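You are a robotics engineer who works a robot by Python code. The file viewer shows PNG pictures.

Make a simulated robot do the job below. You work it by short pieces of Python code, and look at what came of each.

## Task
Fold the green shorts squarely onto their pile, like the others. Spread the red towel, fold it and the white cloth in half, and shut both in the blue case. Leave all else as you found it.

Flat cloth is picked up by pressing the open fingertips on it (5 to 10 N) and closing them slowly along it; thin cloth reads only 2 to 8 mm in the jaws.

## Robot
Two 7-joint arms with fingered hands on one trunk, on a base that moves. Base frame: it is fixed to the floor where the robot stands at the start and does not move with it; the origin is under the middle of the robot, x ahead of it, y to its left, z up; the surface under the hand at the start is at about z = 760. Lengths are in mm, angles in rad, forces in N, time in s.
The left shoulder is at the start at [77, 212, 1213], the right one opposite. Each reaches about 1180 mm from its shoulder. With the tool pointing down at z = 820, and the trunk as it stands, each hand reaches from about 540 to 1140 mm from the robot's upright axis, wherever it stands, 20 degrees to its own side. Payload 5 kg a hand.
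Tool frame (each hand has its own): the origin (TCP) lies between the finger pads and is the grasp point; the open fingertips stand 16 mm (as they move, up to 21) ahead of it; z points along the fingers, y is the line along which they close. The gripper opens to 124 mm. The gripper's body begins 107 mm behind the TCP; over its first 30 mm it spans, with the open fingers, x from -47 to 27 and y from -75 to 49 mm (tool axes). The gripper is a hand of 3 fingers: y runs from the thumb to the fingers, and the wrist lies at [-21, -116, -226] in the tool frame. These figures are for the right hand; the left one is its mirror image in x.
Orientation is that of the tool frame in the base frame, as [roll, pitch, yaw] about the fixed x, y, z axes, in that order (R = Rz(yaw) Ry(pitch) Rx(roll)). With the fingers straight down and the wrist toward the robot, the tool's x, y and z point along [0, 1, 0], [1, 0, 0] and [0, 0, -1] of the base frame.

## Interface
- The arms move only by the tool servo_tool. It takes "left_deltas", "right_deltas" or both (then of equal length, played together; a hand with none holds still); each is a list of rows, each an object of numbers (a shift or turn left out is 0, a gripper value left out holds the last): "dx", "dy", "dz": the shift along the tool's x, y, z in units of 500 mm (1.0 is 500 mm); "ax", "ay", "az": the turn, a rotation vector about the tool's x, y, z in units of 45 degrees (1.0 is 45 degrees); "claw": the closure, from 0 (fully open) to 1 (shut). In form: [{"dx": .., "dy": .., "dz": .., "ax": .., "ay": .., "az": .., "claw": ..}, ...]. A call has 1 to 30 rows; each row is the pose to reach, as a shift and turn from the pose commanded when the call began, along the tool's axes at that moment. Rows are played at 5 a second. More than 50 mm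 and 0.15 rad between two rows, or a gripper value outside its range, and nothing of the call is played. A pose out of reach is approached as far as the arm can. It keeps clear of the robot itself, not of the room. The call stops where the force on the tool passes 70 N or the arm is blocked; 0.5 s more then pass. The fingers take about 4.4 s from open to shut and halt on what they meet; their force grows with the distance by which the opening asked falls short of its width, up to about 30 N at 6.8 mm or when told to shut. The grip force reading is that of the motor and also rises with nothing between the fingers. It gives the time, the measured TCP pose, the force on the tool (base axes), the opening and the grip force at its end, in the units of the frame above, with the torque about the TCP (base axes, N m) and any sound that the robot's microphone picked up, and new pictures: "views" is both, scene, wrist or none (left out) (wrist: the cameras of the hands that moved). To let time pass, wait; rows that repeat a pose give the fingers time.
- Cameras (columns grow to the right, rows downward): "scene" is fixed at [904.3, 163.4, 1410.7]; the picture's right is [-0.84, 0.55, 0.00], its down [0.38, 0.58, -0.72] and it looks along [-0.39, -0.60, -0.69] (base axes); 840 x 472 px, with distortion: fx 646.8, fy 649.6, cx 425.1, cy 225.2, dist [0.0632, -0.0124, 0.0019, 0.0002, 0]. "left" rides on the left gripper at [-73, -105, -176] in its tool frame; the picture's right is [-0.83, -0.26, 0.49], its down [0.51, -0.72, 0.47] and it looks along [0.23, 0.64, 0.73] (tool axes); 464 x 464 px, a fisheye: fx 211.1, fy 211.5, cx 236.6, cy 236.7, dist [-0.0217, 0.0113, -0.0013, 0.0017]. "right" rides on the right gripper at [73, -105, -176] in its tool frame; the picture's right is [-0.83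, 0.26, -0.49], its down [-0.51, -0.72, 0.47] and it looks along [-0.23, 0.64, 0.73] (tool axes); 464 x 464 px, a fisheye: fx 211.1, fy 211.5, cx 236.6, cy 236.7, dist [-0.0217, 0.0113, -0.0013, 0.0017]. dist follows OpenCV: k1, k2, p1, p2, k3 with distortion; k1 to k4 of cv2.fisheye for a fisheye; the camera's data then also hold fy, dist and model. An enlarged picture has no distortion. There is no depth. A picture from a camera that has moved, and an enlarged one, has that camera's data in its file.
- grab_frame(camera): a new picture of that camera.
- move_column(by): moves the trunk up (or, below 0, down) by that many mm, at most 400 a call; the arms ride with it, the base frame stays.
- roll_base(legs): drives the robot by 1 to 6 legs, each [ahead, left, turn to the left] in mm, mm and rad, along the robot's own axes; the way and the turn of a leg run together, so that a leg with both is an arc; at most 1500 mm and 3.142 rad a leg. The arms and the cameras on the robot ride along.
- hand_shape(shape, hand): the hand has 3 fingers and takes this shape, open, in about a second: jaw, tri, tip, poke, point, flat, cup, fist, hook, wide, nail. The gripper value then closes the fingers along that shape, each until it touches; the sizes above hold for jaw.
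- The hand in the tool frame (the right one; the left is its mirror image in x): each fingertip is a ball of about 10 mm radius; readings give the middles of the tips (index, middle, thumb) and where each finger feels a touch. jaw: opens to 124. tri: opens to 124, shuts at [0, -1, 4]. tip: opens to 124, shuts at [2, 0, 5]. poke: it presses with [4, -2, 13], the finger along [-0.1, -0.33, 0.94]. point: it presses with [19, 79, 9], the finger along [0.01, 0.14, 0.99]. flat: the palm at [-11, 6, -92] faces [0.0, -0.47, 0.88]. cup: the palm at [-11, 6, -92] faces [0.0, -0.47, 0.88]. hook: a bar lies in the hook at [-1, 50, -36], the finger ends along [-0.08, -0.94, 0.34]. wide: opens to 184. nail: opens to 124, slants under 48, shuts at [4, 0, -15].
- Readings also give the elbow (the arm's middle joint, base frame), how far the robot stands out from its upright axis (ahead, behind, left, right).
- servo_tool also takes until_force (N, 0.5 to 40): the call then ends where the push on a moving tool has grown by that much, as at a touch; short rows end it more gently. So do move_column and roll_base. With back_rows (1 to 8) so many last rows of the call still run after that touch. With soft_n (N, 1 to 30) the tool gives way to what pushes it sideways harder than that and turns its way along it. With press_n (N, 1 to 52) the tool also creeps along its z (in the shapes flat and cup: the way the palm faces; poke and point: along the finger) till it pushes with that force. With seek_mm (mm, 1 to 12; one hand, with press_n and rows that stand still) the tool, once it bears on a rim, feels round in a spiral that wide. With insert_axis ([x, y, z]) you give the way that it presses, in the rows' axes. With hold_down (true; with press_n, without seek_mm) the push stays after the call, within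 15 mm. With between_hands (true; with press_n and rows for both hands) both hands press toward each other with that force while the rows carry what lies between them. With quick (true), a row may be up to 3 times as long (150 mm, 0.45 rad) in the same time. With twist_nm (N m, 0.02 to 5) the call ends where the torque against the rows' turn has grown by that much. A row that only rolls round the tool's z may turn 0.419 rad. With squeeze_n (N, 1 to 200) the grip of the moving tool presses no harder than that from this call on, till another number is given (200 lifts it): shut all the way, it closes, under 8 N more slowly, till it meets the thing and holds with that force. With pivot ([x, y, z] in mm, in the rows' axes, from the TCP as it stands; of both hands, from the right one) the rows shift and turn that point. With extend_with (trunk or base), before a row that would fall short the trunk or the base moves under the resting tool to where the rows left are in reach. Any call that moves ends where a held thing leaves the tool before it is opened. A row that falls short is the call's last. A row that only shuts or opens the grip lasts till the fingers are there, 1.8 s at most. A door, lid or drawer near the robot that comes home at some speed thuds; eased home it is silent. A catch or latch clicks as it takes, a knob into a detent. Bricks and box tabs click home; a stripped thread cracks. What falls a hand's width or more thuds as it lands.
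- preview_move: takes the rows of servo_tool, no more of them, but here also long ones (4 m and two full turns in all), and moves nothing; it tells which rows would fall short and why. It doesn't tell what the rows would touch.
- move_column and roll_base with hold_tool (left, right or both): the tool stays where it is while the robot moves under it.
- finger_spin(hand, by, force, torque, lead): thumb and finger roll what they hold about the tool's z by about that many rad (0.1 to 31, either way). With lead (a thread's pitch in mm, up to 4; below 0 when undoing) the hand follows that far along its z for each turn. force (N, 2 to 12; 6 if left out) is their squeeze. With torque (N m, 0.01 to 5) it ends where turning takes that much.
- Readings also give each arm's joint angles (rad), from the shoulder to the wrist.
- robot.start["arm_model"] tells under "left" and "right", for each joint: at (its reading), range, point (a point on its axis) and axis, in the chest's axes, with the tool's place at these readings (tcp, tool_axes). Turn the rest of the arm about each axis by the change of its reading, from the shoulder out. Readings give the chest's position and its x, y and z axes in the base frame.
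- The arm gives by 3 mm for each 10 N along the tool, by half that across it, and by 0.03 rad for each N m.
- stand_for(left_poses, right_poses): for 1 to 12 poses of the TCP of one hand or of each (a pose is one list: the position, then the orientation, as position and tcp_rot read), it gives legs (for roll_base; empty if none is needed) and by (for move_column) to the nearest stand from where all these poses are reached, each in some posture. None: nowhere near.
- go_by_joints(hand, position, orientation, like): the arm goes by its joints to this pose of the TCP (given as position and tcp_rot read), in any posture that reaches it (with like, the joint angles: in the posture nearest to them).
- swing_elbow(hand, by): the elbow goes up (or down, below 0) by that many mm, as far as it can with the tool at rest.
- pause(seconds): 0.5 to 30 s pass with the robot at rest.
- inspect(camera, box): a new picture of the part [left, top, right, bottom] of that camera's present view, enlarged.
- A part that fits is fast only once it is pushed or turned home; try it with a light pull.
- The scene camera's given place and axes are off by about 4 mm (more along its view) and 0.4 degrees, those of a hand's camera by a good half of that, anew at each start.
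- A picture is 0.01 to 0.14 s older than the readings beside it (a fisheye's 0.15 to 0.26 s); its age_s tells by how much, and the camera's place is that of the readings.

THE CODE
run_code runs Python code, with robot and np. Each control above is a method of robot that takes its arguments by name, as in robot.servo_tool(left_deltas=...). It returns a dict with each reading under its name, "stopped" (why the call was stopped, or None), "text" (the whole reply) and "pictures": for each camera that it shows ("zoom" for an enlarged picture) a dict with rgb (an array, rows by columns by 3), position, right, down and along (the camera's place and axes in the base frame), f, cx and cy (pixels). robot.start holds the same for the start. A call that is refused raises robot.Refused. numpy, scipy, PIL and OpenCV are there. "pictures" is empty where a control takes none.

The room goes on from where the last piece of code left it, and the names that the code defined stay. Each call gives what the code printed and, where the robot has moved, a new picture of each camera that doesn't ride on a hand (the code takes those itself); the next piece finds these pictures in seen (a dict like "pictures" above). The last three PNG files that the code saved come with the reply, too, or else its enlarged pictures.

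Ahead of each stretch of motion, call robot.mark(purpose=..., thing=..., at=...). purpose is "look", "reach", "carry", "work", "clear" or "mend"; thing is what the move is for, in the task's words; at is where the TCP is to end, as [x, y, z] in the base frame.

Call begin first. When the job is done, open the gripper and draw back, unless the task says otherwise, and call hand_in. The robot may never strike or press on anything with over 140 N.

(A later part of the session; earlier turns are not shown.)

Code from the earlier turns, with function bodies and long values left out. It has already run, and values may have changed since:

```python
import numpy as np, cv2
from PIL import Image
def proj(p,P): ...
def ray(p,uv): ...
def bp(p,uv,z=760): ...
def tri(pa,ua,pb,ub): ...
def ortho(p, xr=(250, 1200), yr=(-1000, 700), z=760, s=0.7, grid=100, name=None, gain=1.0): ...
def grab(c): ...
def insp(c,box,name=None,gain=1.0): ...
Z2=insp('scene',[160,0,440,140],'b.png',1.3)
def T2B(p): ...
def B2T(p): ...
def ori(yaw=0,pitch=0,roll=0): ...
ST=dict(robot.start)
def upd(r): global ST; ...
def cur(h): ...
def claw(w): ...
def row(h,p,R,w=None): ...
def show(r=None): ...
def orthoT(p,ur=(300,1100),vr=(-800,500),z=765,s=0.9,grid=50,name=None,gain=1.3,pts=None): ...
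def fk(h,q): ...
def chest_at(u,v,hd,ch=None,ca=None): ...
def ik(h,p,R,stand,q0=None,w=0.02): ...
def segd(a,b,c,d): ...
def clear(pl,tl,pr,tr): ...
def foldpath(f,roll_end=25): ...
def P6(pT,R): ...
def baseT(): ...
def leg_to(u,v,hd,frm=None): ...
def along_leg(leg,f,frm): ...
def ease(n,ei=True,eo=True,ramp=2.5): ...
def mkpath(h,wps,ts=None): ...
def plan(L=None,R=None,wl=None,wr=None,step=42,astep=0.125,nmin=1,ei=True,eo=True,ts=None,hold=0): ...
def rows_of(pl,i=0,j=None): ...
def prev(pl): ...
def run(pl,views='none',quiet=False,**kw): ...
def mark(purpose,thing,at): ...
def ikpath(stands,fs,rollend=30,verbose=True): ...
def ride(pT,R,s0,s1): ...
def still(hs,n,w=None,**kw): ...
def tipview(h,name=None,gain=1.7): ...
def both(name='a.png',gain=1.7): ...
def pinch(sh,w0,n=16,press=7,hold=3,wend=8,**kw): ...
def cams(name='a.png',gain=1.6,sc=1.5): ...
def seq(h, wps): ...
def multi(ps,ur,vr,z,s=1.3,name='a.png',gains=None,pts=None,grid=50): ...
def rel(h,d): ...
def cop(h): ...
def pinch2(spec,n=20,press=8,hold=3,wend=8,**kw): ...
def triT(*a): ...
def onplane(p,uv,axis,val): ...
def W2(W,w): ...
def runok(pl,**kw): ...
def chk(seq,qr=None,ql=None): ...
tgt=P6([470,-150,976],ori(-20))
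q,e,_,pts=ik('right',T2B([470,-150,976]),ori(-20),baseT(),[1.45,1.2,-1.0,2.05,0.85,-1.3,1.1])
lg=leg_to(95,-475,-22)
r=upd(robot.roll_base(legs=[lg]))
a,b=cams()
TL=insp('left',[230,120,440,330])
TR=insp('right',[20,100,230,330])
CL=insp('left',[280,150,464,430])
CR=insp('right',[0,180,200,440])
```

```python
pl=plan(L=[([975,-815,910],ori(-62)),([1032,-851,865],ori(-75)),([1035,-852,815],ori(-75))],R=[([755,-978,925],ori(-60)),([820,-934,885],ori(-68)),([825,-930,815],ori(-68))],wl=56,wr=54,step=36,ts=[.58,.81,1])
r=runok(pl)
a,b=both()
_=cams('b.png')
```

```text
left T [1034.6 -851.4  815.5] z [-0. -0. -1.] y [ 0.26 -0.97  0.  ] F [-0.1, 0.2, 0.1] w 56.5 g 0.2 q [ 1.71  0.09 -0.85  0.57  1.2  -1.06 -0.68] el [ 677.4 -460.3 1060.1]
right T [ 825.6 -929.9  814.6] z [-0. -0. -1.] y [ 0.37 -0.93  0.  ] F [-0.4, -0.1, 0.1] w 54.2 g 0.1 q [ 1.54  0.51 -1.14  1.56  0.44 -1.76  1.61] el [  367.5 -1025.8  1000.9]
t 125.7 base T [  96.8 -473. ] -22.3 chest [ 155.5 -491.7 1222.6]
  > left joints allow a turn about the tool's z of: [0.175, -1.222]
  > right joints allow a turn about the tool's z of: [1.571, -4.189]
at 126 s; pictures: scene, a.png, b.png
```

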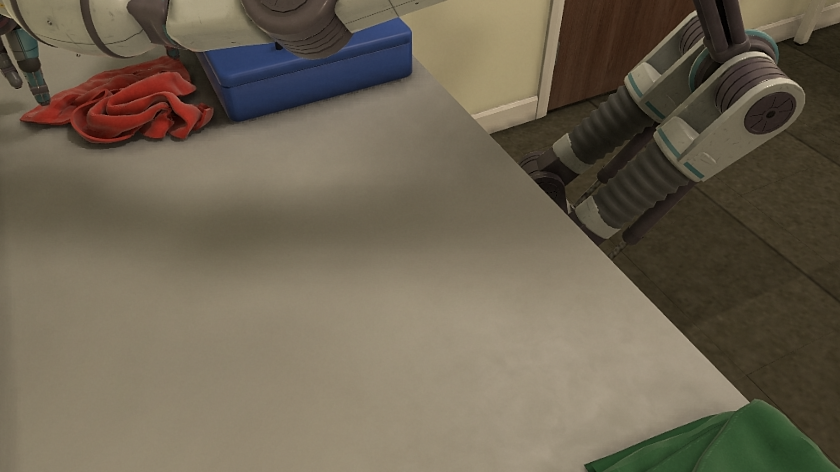

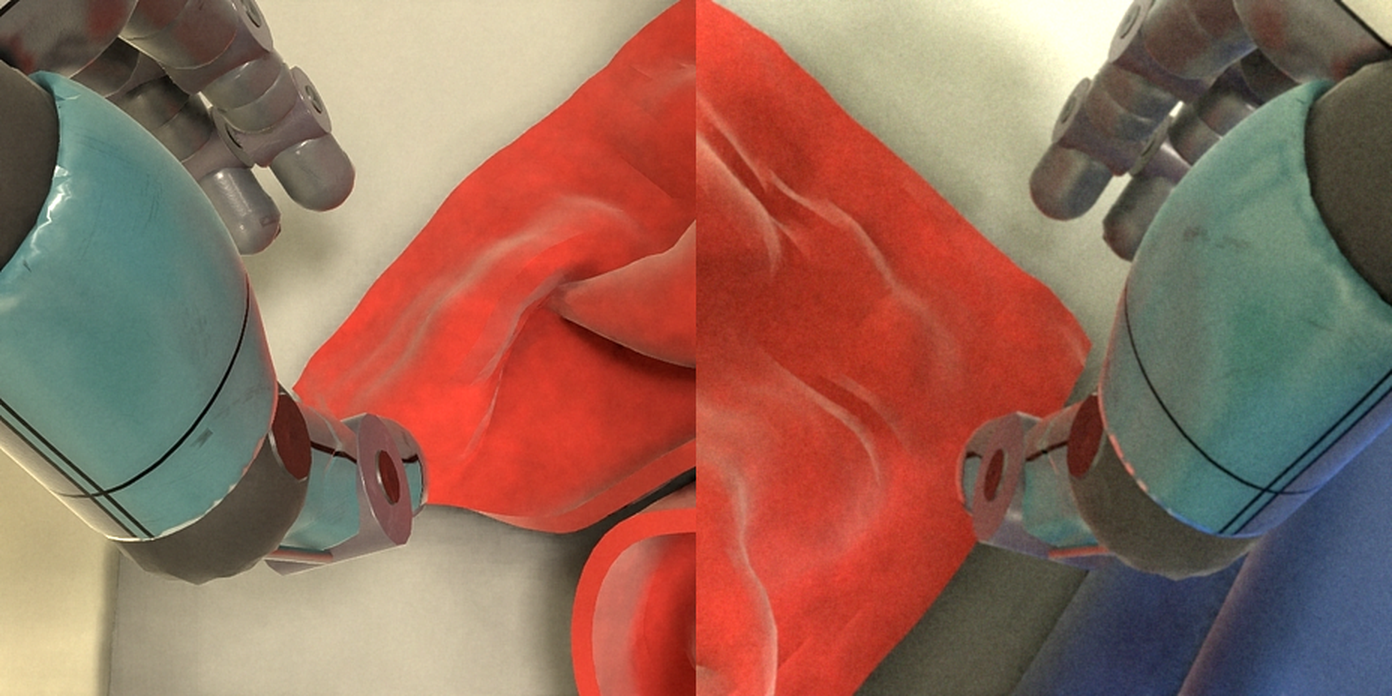

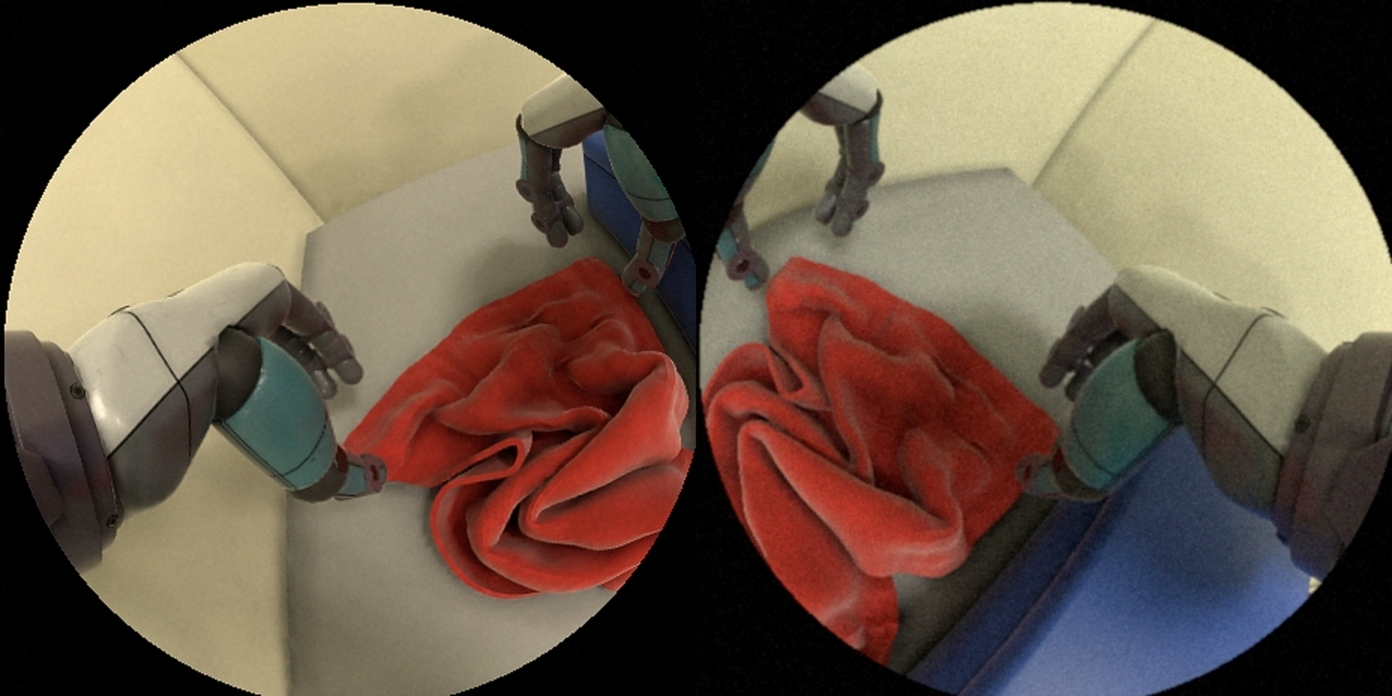

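```python
def tipsT(h,pT=None,R=None):
    p,Rc=cur(h);R=Rc if R is None else R;p=p if pT is None else T2B(pT)
    return [B2T(p+R@np.array(t)) for t in ST[h+'_fingertips']]
i1=orthoT(a,ur=(960,1100),vr=(-920,-780),z=768,s=4.5,gain=1.4,pts=tipsT('left'),grid=20)
i2=orthoT(b,ur=(760,900),vr=(-1000,-860),z=765,s=4.5,gain=1.6,pts=tipsT('right'),grid=20)
Image.fromarray(np.hstack([np.array(i1),np.array(i2)])).save('a.png')
```

```text
at 126 s; pictures: a.png
```

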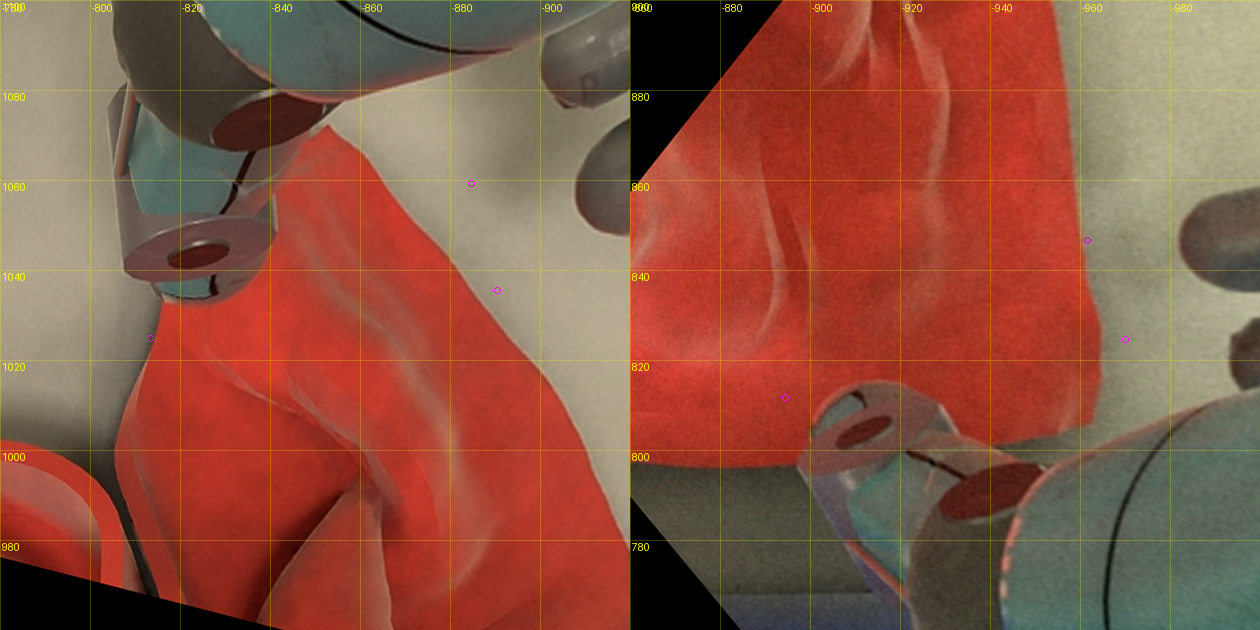

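```python
pl=plan(L=[([1039,-851,776],ori(-75))],R=[([827,-926,781],ori(-68))],step=13)
r=run(pl,quiet=True,until_force=6)
print(r['stopped'])
r=upd(robot.servo_tool(left_deltas=[{'dz':0.0}]*5,right_deltas=[{'dz':0.0}]*5,press_n=6.5));show(r)
print(cop('left'),cop('right'))
a,b=both()
```

```text
None
left T [1038.8 -851.1  770.5] z [ 0.  0. -1.] y [ 0.26 -0.97 -0.  ] F [-0.5, -0.2, 6.1] w 56.5 g 0.1 q [ 1.71  0.01 -0.82  0.38  1.22 -0.99 -0.82] el [ 666.  -491.8 1064. ]
right T [ 826.9 -925.7  782.5] z [ 0. -0. -1.] y [ 0.37 -0.93  0.  ] F [-0.4, -0.3, 5.9] w 54.6 g 0.2 q [ 1.5   0.49 -1.14  1.52  0.41 -1.72  1.62] el [  364.6 -1017.1   984.9]
t 129.1 base T [  96.8 -473.1] -22.3 chest [ 154.3 -491.1 1222.8]
  > left_mean force: [-0.22, 0.2, 2.48]
  > left_touch: [[-14.6, 40.0, 15.8], -, -]
  > right_mean force: [-0.2, -0.29, 5.19]
  > left joints allow a turn about the tool's z of: [0.0, -1.047]
  > right joints allow a turn about the tool's z of: [1.571, -4.189]
(array([ -1.4, -15.6]), array([-0.5,  0.1, -6.1])) (array([2.2, 8.6]), array([-0.5,  0.2, -5.9]))
at 129 s; pictures: scene, a.png
```

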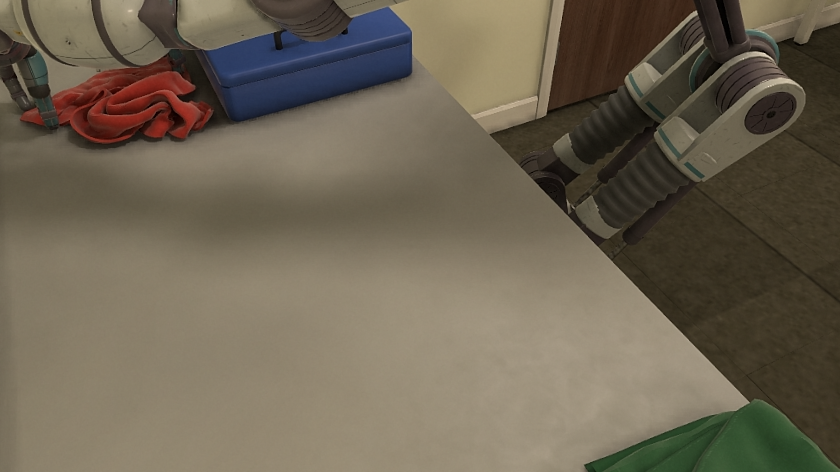

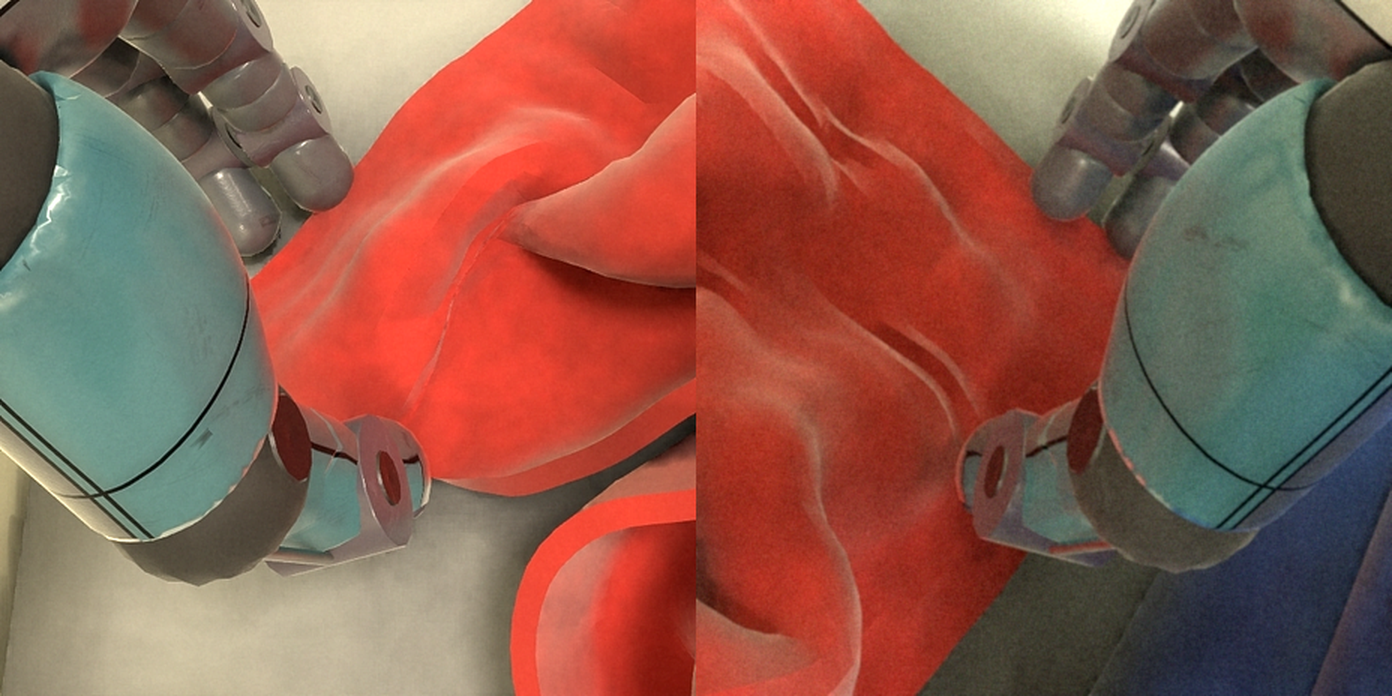

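```python
mark('work','red towel',[827,-926,782])
r=pinch2({'left':(56,0,0),'right':(54,0,0)},n=13,press=6.5,hold=2);show(r)
print(ST['left_fingertips'],ST['right_fingertips'])
a,b=both()
_=cams('b.png')
```

```text
left T [1038.9 -850.9  769.3] z [ 0.  0. -1.] y [ 0.26 -0.97  0.  ] F [-0.4, 0.8, 6.5] w 8.8 g 30.1 q [ 1.72  0.01 -0.81  0.37  1.22 -0.99 -0.83] el [ 666.2 -493.9 1064.8]
right T [ 826.7 -925.4  779.8] z [ 0.01  0.   -1.  ] y [ 0.38 -0.93  0.  ] F [-0.8, 0.0, 6.2] w 9.4 g 29.8 q [ 1.49  0.49 -1.14  1.52  0.4  -1.72  1.62] el [  363.4 -1016.5   982.8]
t 136.4 base T [  96.8 -473. ] -22.3 chest [ 153.9 -490.9 1222.8]
  > left_mean force: [0.03, -0.11, 6.3]
  > left_touch: [[-13.1, 13.1, 14.9], -, -]
  > right_mean force: [0.02, -0.12, 6.13]
  > left joints allow a turn about the tool's z of: [0.0, -1.047]
  > right joints allow a turn about the tool's z of: [1.571, -4.189]
[[-9.0, 13.4, 3.9], [16.4, 10.8, 2.8], [-1.0, -9.5, 2.1]] [[7.2, 13.1, 3.5], [-16.0, 11.4, 2.3], [1.3, -8.5, 0.8]]
at 136 s; pictures: scene, a.png, b.png
```

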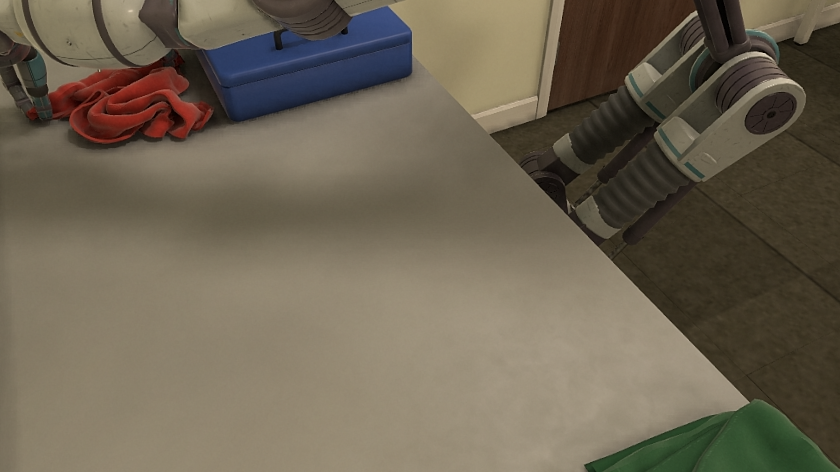

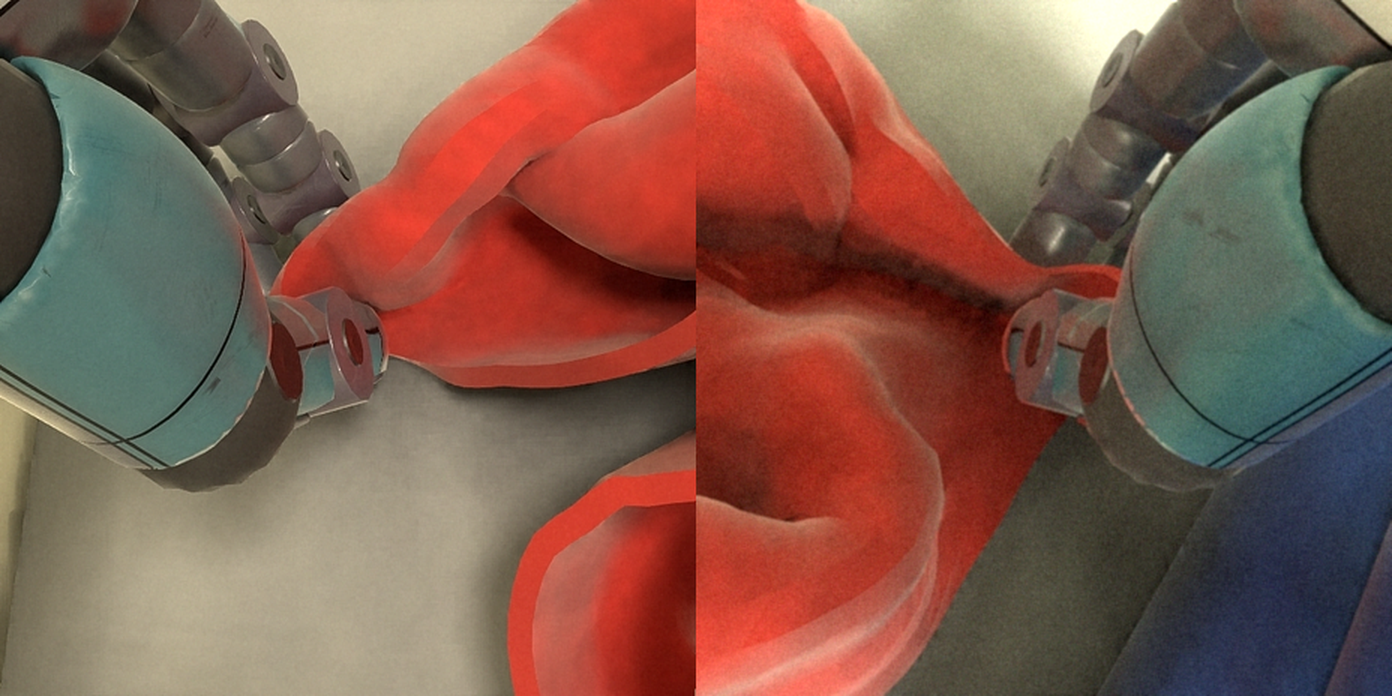

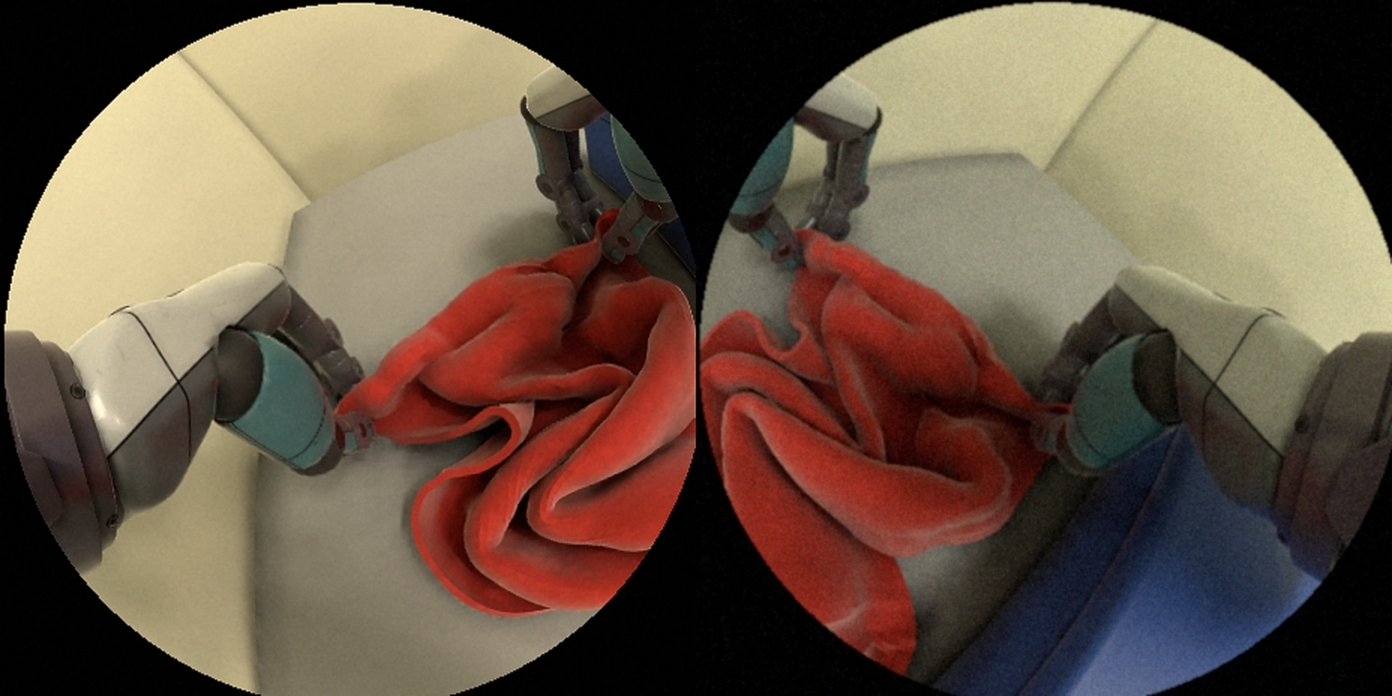

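```python
mark('work','red towel',[760,-740,1270])
pl=plan(L=[([1033,-838,850],ori(-74)),([985,-720,1020],ori(-66,10)),([930,-600,1170],ori(-55,20))],R=[([828,-918,860],ori(-66)),([812,-868,1025],ori(-50,10)),([790,-795,1175],ori(-30,20))],step=38,ts=[.17,.58,1])
r=runok(pl)
a,b=cams()
```

```text
left T [ 930.7 -600.4 1165.2] z [ 0.2  -0.28 -0.94] y [ 0.54 -0.77  0.34] F [0.1, -0.4, -0.6] w 6.3 g 30.0 q [ 1.56  0.76 -0.54  1.83  1.12 -1.29  0.16] el [ 673.4 -133.5 1060.1]
right T [ 791.8 -795.1 1170.9] z [ 0.29 -0.17 -0.94] y [ 0.81 -0.47  0.34] F [-0.1, 1.1, -1.2] w 6.1 g 29.8 q [ 1.89  0.53 -1.04  2.04  0.56 -1.84  1.2 ] el [  403.9 -1053.9  1149.1]
t 140.2 base T [  96.8 -473. ] -22.3 chest [ 155.7 -491.8 1221.9]
  > left joints allow a turn about the tool's z of: [3.142, -2.618]
  > right joints allow a turn about the tool's z of: [1.571, -4.189]
at 141 s; pictures: scene, a.png
```

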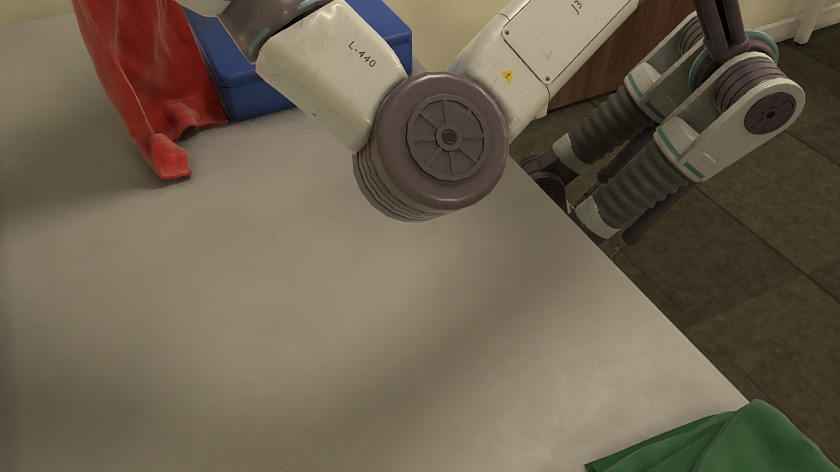

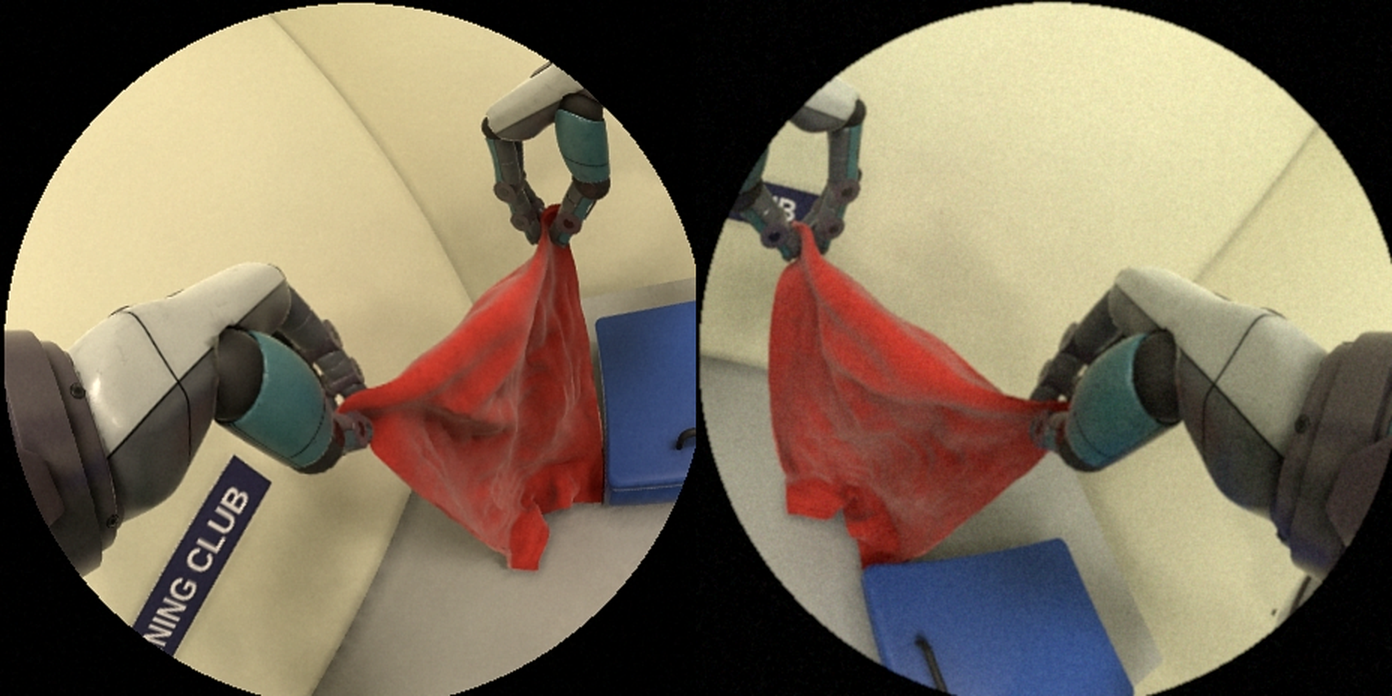

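```python
pl=plan(L=[([908,-513,1278],ori(-48,24))],R=[([811,-752,1280],ori(-14,24))],step=36)
r=runok(pl)
a,b=cams()
insp('scene',[40,0,340,230],'b.png',1.5)
```

```text
left T [ 907.6 -514.4 1278.4] z [ 0.27 -0.3  -0.92] y [ 0.61 -0.69  0.4 ] F [-2.6, -6.2, -1.0] w 6.1 g 29.7 q [ 1.65  0.88 -0.43  1.92  1.19 -1.4   0.27] el [ 665.7  -82.2 1112. ]
right T [ 811.  -749.2 1280.3] z [ 0.4  -0.1  -0.91] y [ 0.89 -0.22  0.41] F [3.0, 7.1, -1.0] w 5.9 g 30.0 q [ 2.    0.48 -0.95  1.97  0.7  -1.68  0.98] el [  422.6 -1042.   1197. ]
t 143.2 base T [  96.8 -473. ] -22.3 chest [ 155.9 -491.7 1223. ]
  > left joints allow a turn about the tool's z of: [3.142, -2.618]
  > right joints allow a turn about the tool's z of: [1.92, -3.84]
at 145 s; pictures: scene, a.png, b.png
```

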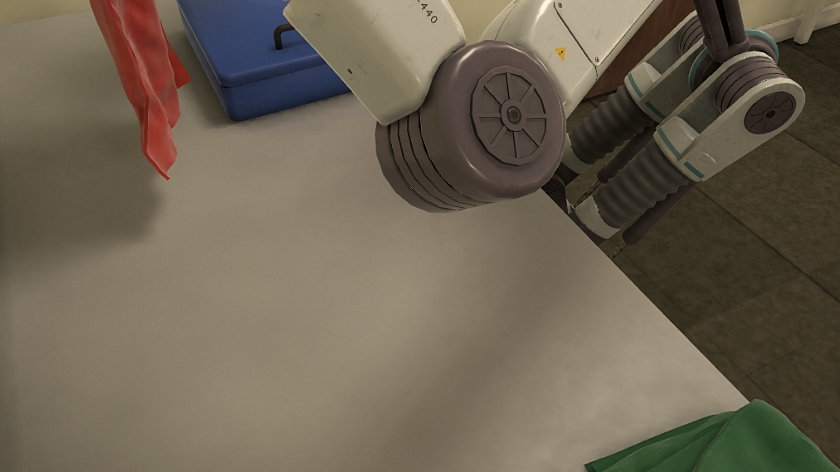

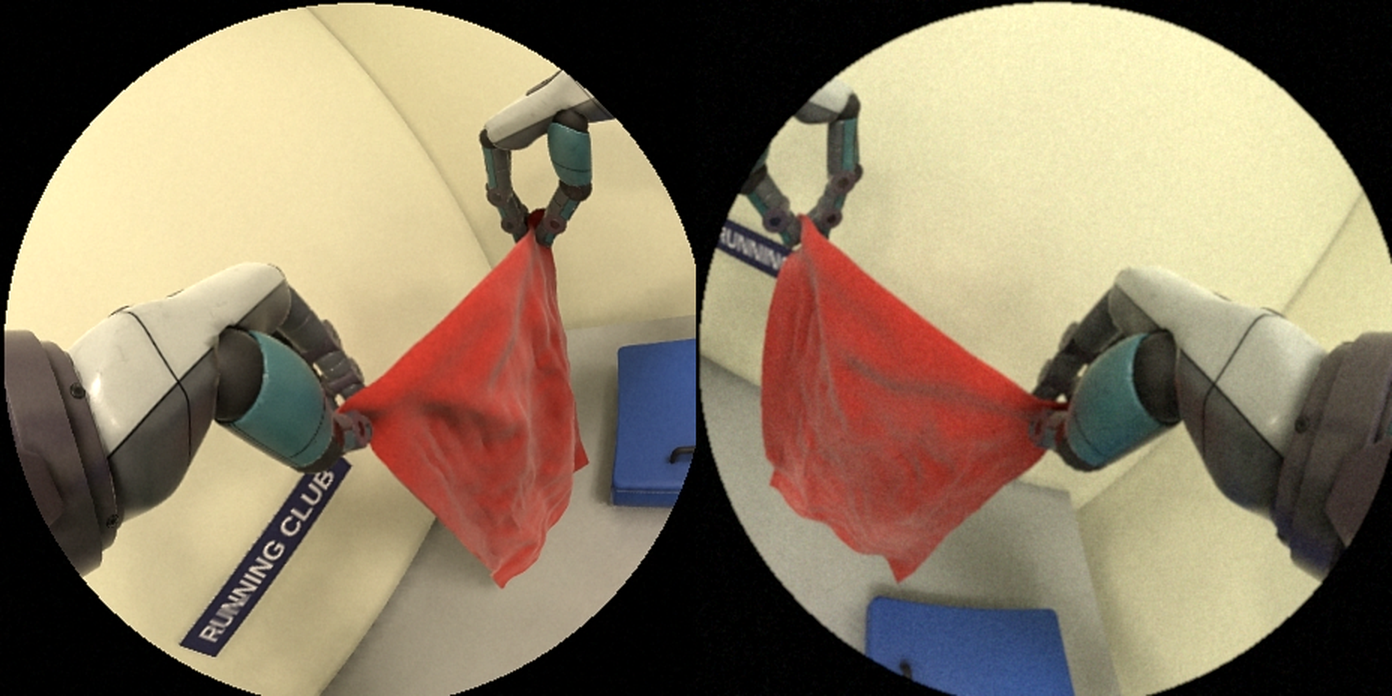

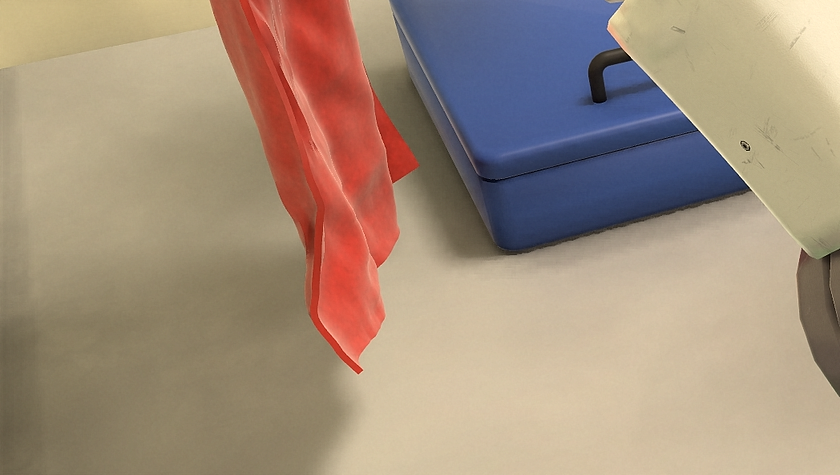

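```python
S=grab('scene')
print(triT(S,(167,179),a,(334,391)),triT(S,(191,81),b,(135.3,387)),triT(a,(392,309),b,(135.3,387)))
mark('carry','red towel',[510,-434,1255])
lg=leg_to(-90,-440,0);print(lg)
r=upd(robot.roll_base(legs=[lg]));show(r)
a,b=cams()
```

```text
(array([ 889.3, -488.6,  854.7]), 5.7) (array([ 800.9, -741.9,  840.2]), 5.3) (array([ 806.6, -745.3,  828.6]), 11.2)
[-190.85503913076403, -3.707132787446372, 0.38855359862036865]
left T [ 675.6 -170.5 1278.5] z [ 0.36 -0.17 -0.92] y [ 0.82 -0.4   0.4 ] F [0.2, -7.0, -0.8] w 4.6 g 30.3 q [ 1.65  0.88 -0.43  1.92  1.19 -1.39  0.27] el [ 286.5  136.3 1112. ]
right T [ 676.3 -424.1 1280.7] z [ 0.41  0.06 -0.91] y [0.9  0.14 0.41] F [-0.1, 7.3, -0.8] w 5.9 g 29.9 q [ 1.99  0.49 -0.95  1.97  0.7  -1.68  0.98] el [ 429.3 -842.9 1197.1]
t 148.8 base T [ -86.7 -438.7] 0.6 chest [ -27.8 -437.2 1223.3]
at 150 s; pictures: scene, a.png
```

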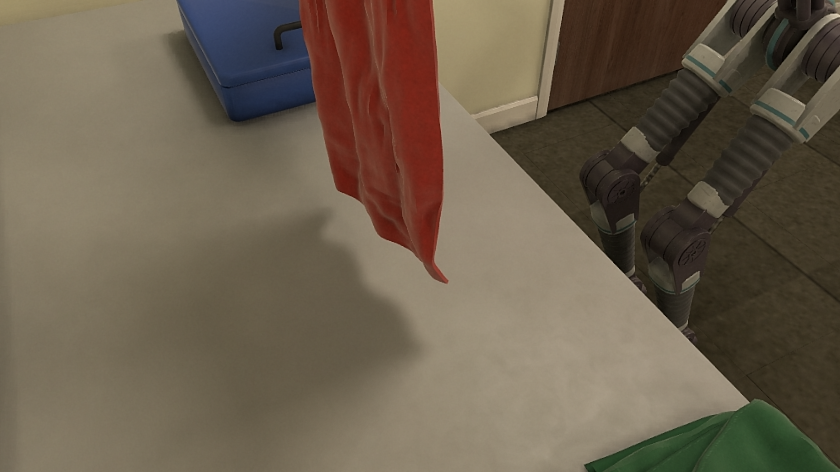

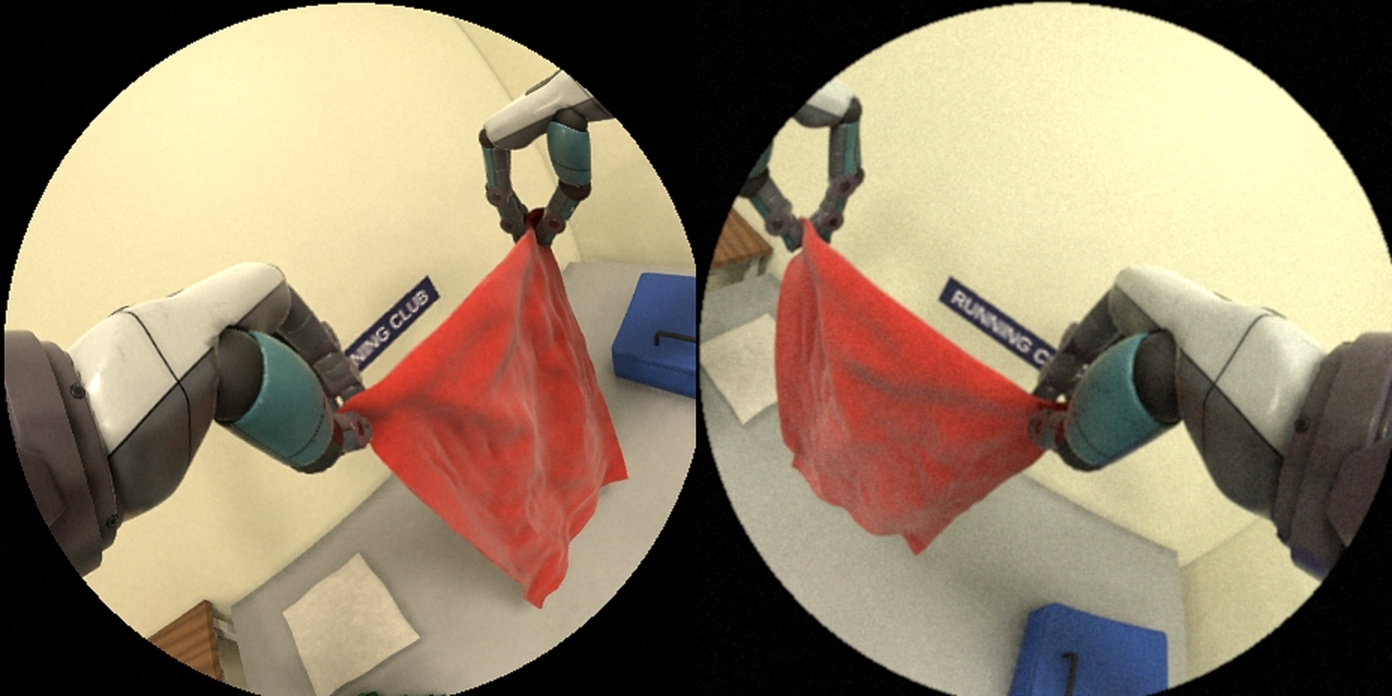

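```python
mark('work','red towel',[1000,-428,790])
W=[(570,1250,26),(530,1212,26),(590,1172,25),(760,1020,20),(935,850,12),(1000,792,8)]
yl=[-26,-26,-27,-30,-34,-36];yr=[10,10,11,13,15,16]
pl=plan(L=[([u,-180,z-3],ori(y,p)) for (u,z,p),y in zip(W,yl)],R=[([u,-428,z+2],ori(y,p)) for (u,z,p),y in zip(W,yr)],step=36)
r=runok(pl)
if r:
    a,b=cams()
    S=grab('scene');orthoT(S,ur=(450,1100),vr=(-550,-50),z=765,s=1.3,name='b.png')
```

```text
NOT RUN 28 rows: left hand would fall short: row 27, 28 (row 27: the arm is stretched; short by 12.0 mm and 0.017 rad; the last pose is in reach with the trunk moved by -100.0 mm; with extend_with the robot looks for a place from which the rows are in reach)
left fingertips at the last pose, as now bent (base frame): [[978.0, -307.0, 786.0], [991.0, -289.0, 787.0], [967.0, -286.0, 786.0]]
right fingertips at the last pose, as now bent (base frame): [[958.0, -527.0, 791.0], [956.0, -552.0, 792.0], [938.0, -537.0, 791.0]]
at 151 s; pictures: scene
```

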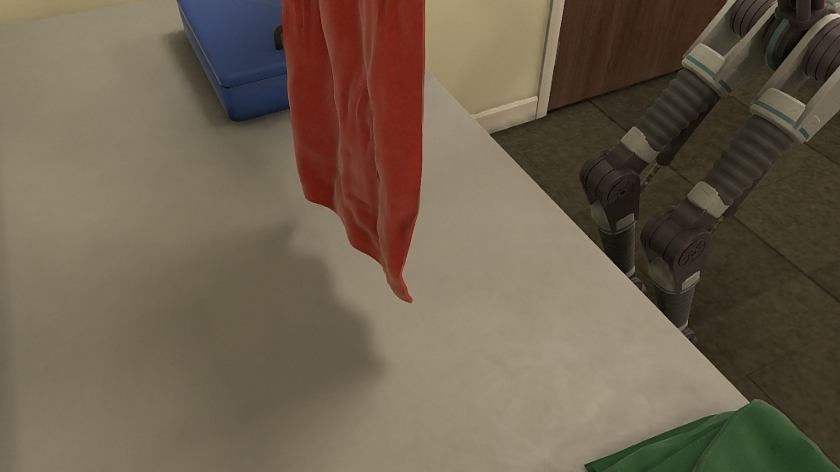

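```python
W=[(565,1248,26),(520,1212,26),(580,1172,25),(745,1020,21),(915,852,15),(980,792,12)]
yl=[-24,-24,-25,-28,-31,-32]
pl=plan(L=[([u,-182,z-3],ori(y,p)) for (u,z,p),y in zip(W,yl)],R=[([u,-430,z+2],ori(y,p)) for (u,z,p),y in zip(W,yr)],step=34)
r=runok(pl)
if r:
    a,b=cams()
    S=grab('scene');orthoT(S,ur=(450,1100),vr=(-550,-50),z=765,s=1.3,name='b.png')
```

```text
left T [ 980.  -183.2  789.3] z [ 0.18 -0.12 -0.98] y [ 0.83 -0.52  0.21] F [0.0, -1.4, -0.2] w 4.2 g 30.5 q [ 1.62  0.3  -0.61  0.5   1.25 -0.83 -0.8 ] el [ 416.1 -101.6 1035. ]
right T [ 978.8 -430.3  795. ] z [ 0.2   0.06 -0.98] y [0.94 0.27 0.21] F [-0.4, 2.0, -0.3] w 4.0 g 30.1 q [ 1.74  0.18 -1.34  0.75  0.85 -0.64  0.49] el [ 442.9 -698.4 1061. ]
t 161.0 base T [ -86.7 -438.8] 0.6 chest [ -28.3 -437.1 1223.4]
  > left joints allow a turn about the tool's z of: [0.0, -1.745]
  > right joints allow a turn about the tool's z of: [1.047, -0.175]
at 161 s; pictures: scene, a.png, b.png
```

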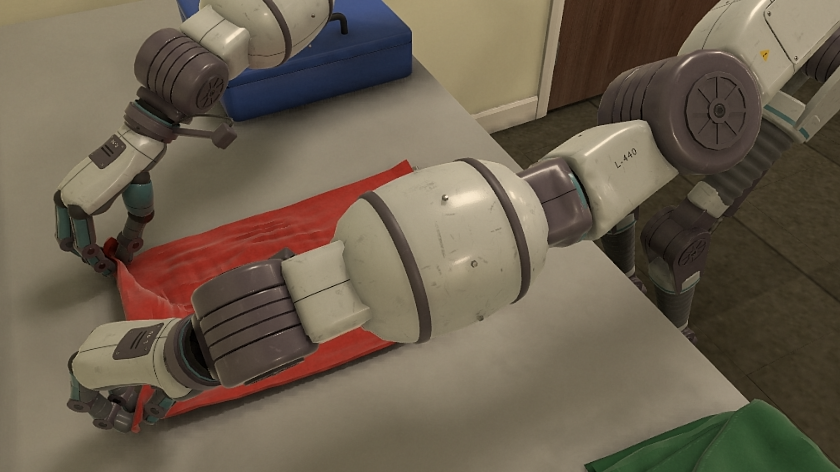

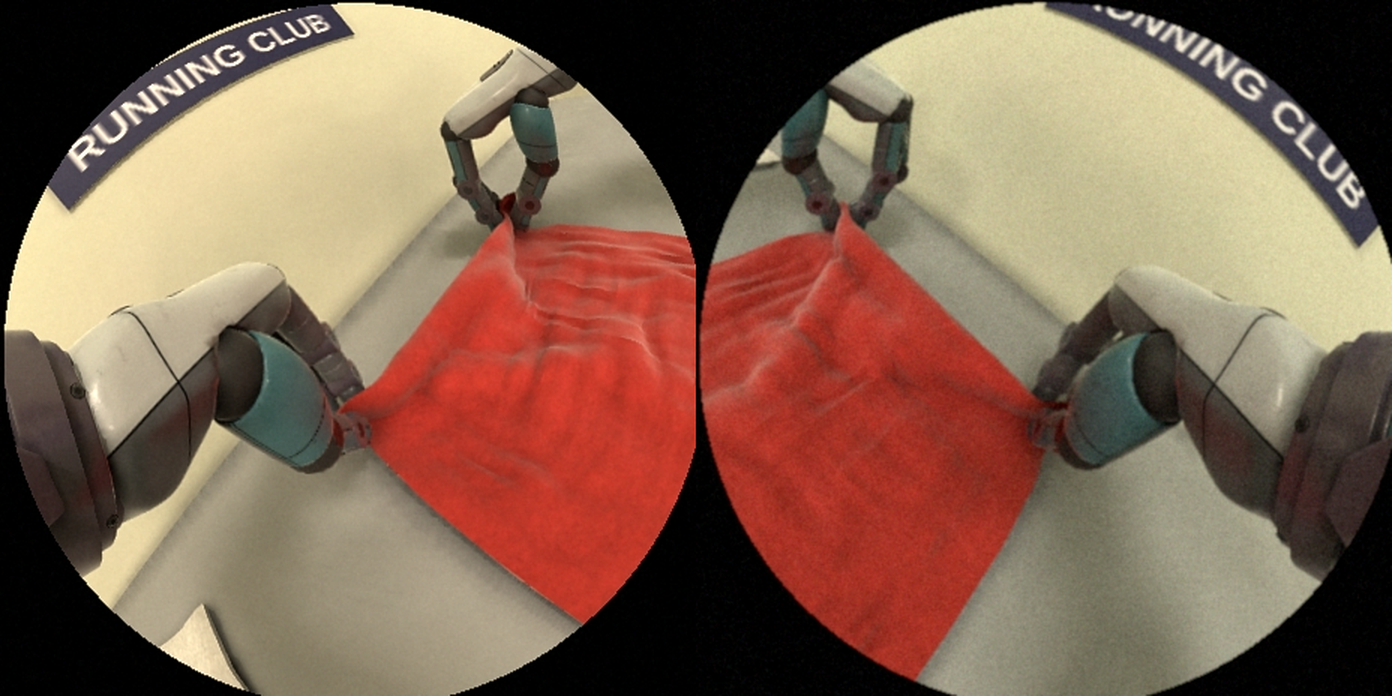

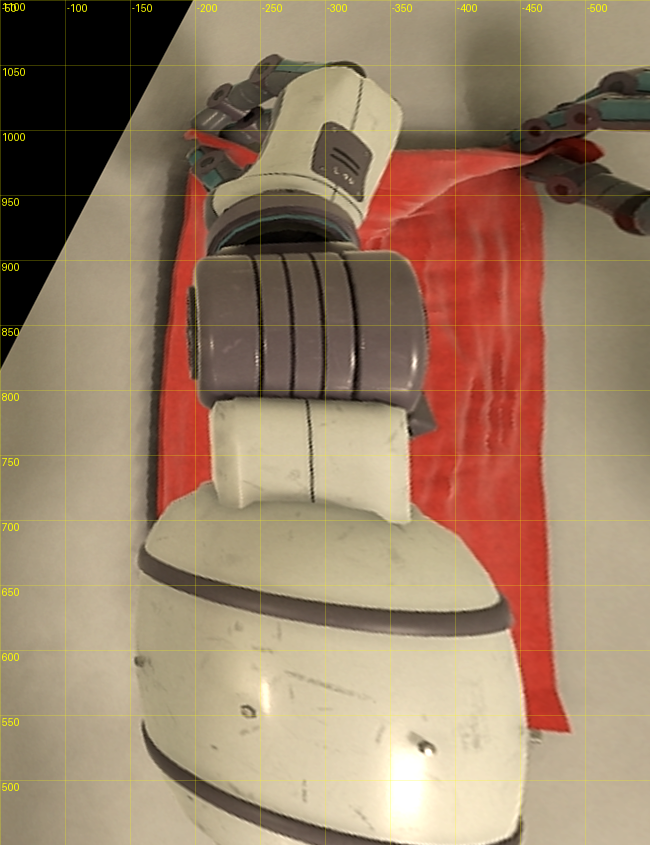

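```python
mark('clear','red towel',[870,-500,900])
RL=cur('left')[1];RR=cur('right')[1]
dl=[(0,0,-4),(1,0,-8),(2,0,-9),(3,0,-9),(4,0,-9),(5,0,-8),(5,1,-2),(3,3,10),(-5,6,28),(-20,12,50),(-42,20,72),(-66,28,90),(-88,35,103),(-102,39,110),(-108,41,112)]
pL=B2T(cur('left')[0]);pR=B2T(cur('right')[0])
ws=[4,16]+[56]*13
pl={'left':[(T2B(pL+np.array(d)*[1,1,1]),RL,(0 if i==0 else 56)) for i,d in enumerate(dl)],'right':[(T2B(pR+np.array(d)*[1,-1.6,1]+[min(i,6)*1.2,0,0]),RR,(0 if i==0 else 56)) for i,d in enumerate(dl)]}
r=runok(pl)
if r:
    a,b=cams()
    TL=insp('left',[200,150,464,464]);TR=insp('right',[0,150,264,464]);S=grab('scene')
    multi([TL,TR,S],(480,1060),(-530,-100),765,s=1.2,name='b.png',gains=[1.5,1.7,1.4])
```

```text
left T [ 872.2 -142.5  901.8] z [ 0.18 -0.11 -0.98] y [ 0.83 -0.52  0.21] F [0.3, 0.1, -0.2] w 56.7 g 0.1 q [ 1.44  0.63 -0.62  1.24  1.17 -1.03 -0.34] el [323.1  42.9 999. ]
right T [ 879.1 -497.   906.6] z [ 0.2   0.06 -0.98] y [0.94 0.27 0.21] F [-0.3, 0.3, -0.5] w 57.1 g 0.1 q [ 1.78  0.54 -1.32  1.39  0.77 -0.91  0.72] el [ 404.1 -860.7 1093.1]
t 164.5 base T [ -86.7 -438.8] 0.6 chest [ -27.6 -437.  1222.5]
  > left joints allow a turn about the tool's z of: [1.222, -2.967]
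  > right joints allow a turn about the tool's z of: [2.269, -1.745]
at 164 s; pictures: scene, a.png, b.png
```

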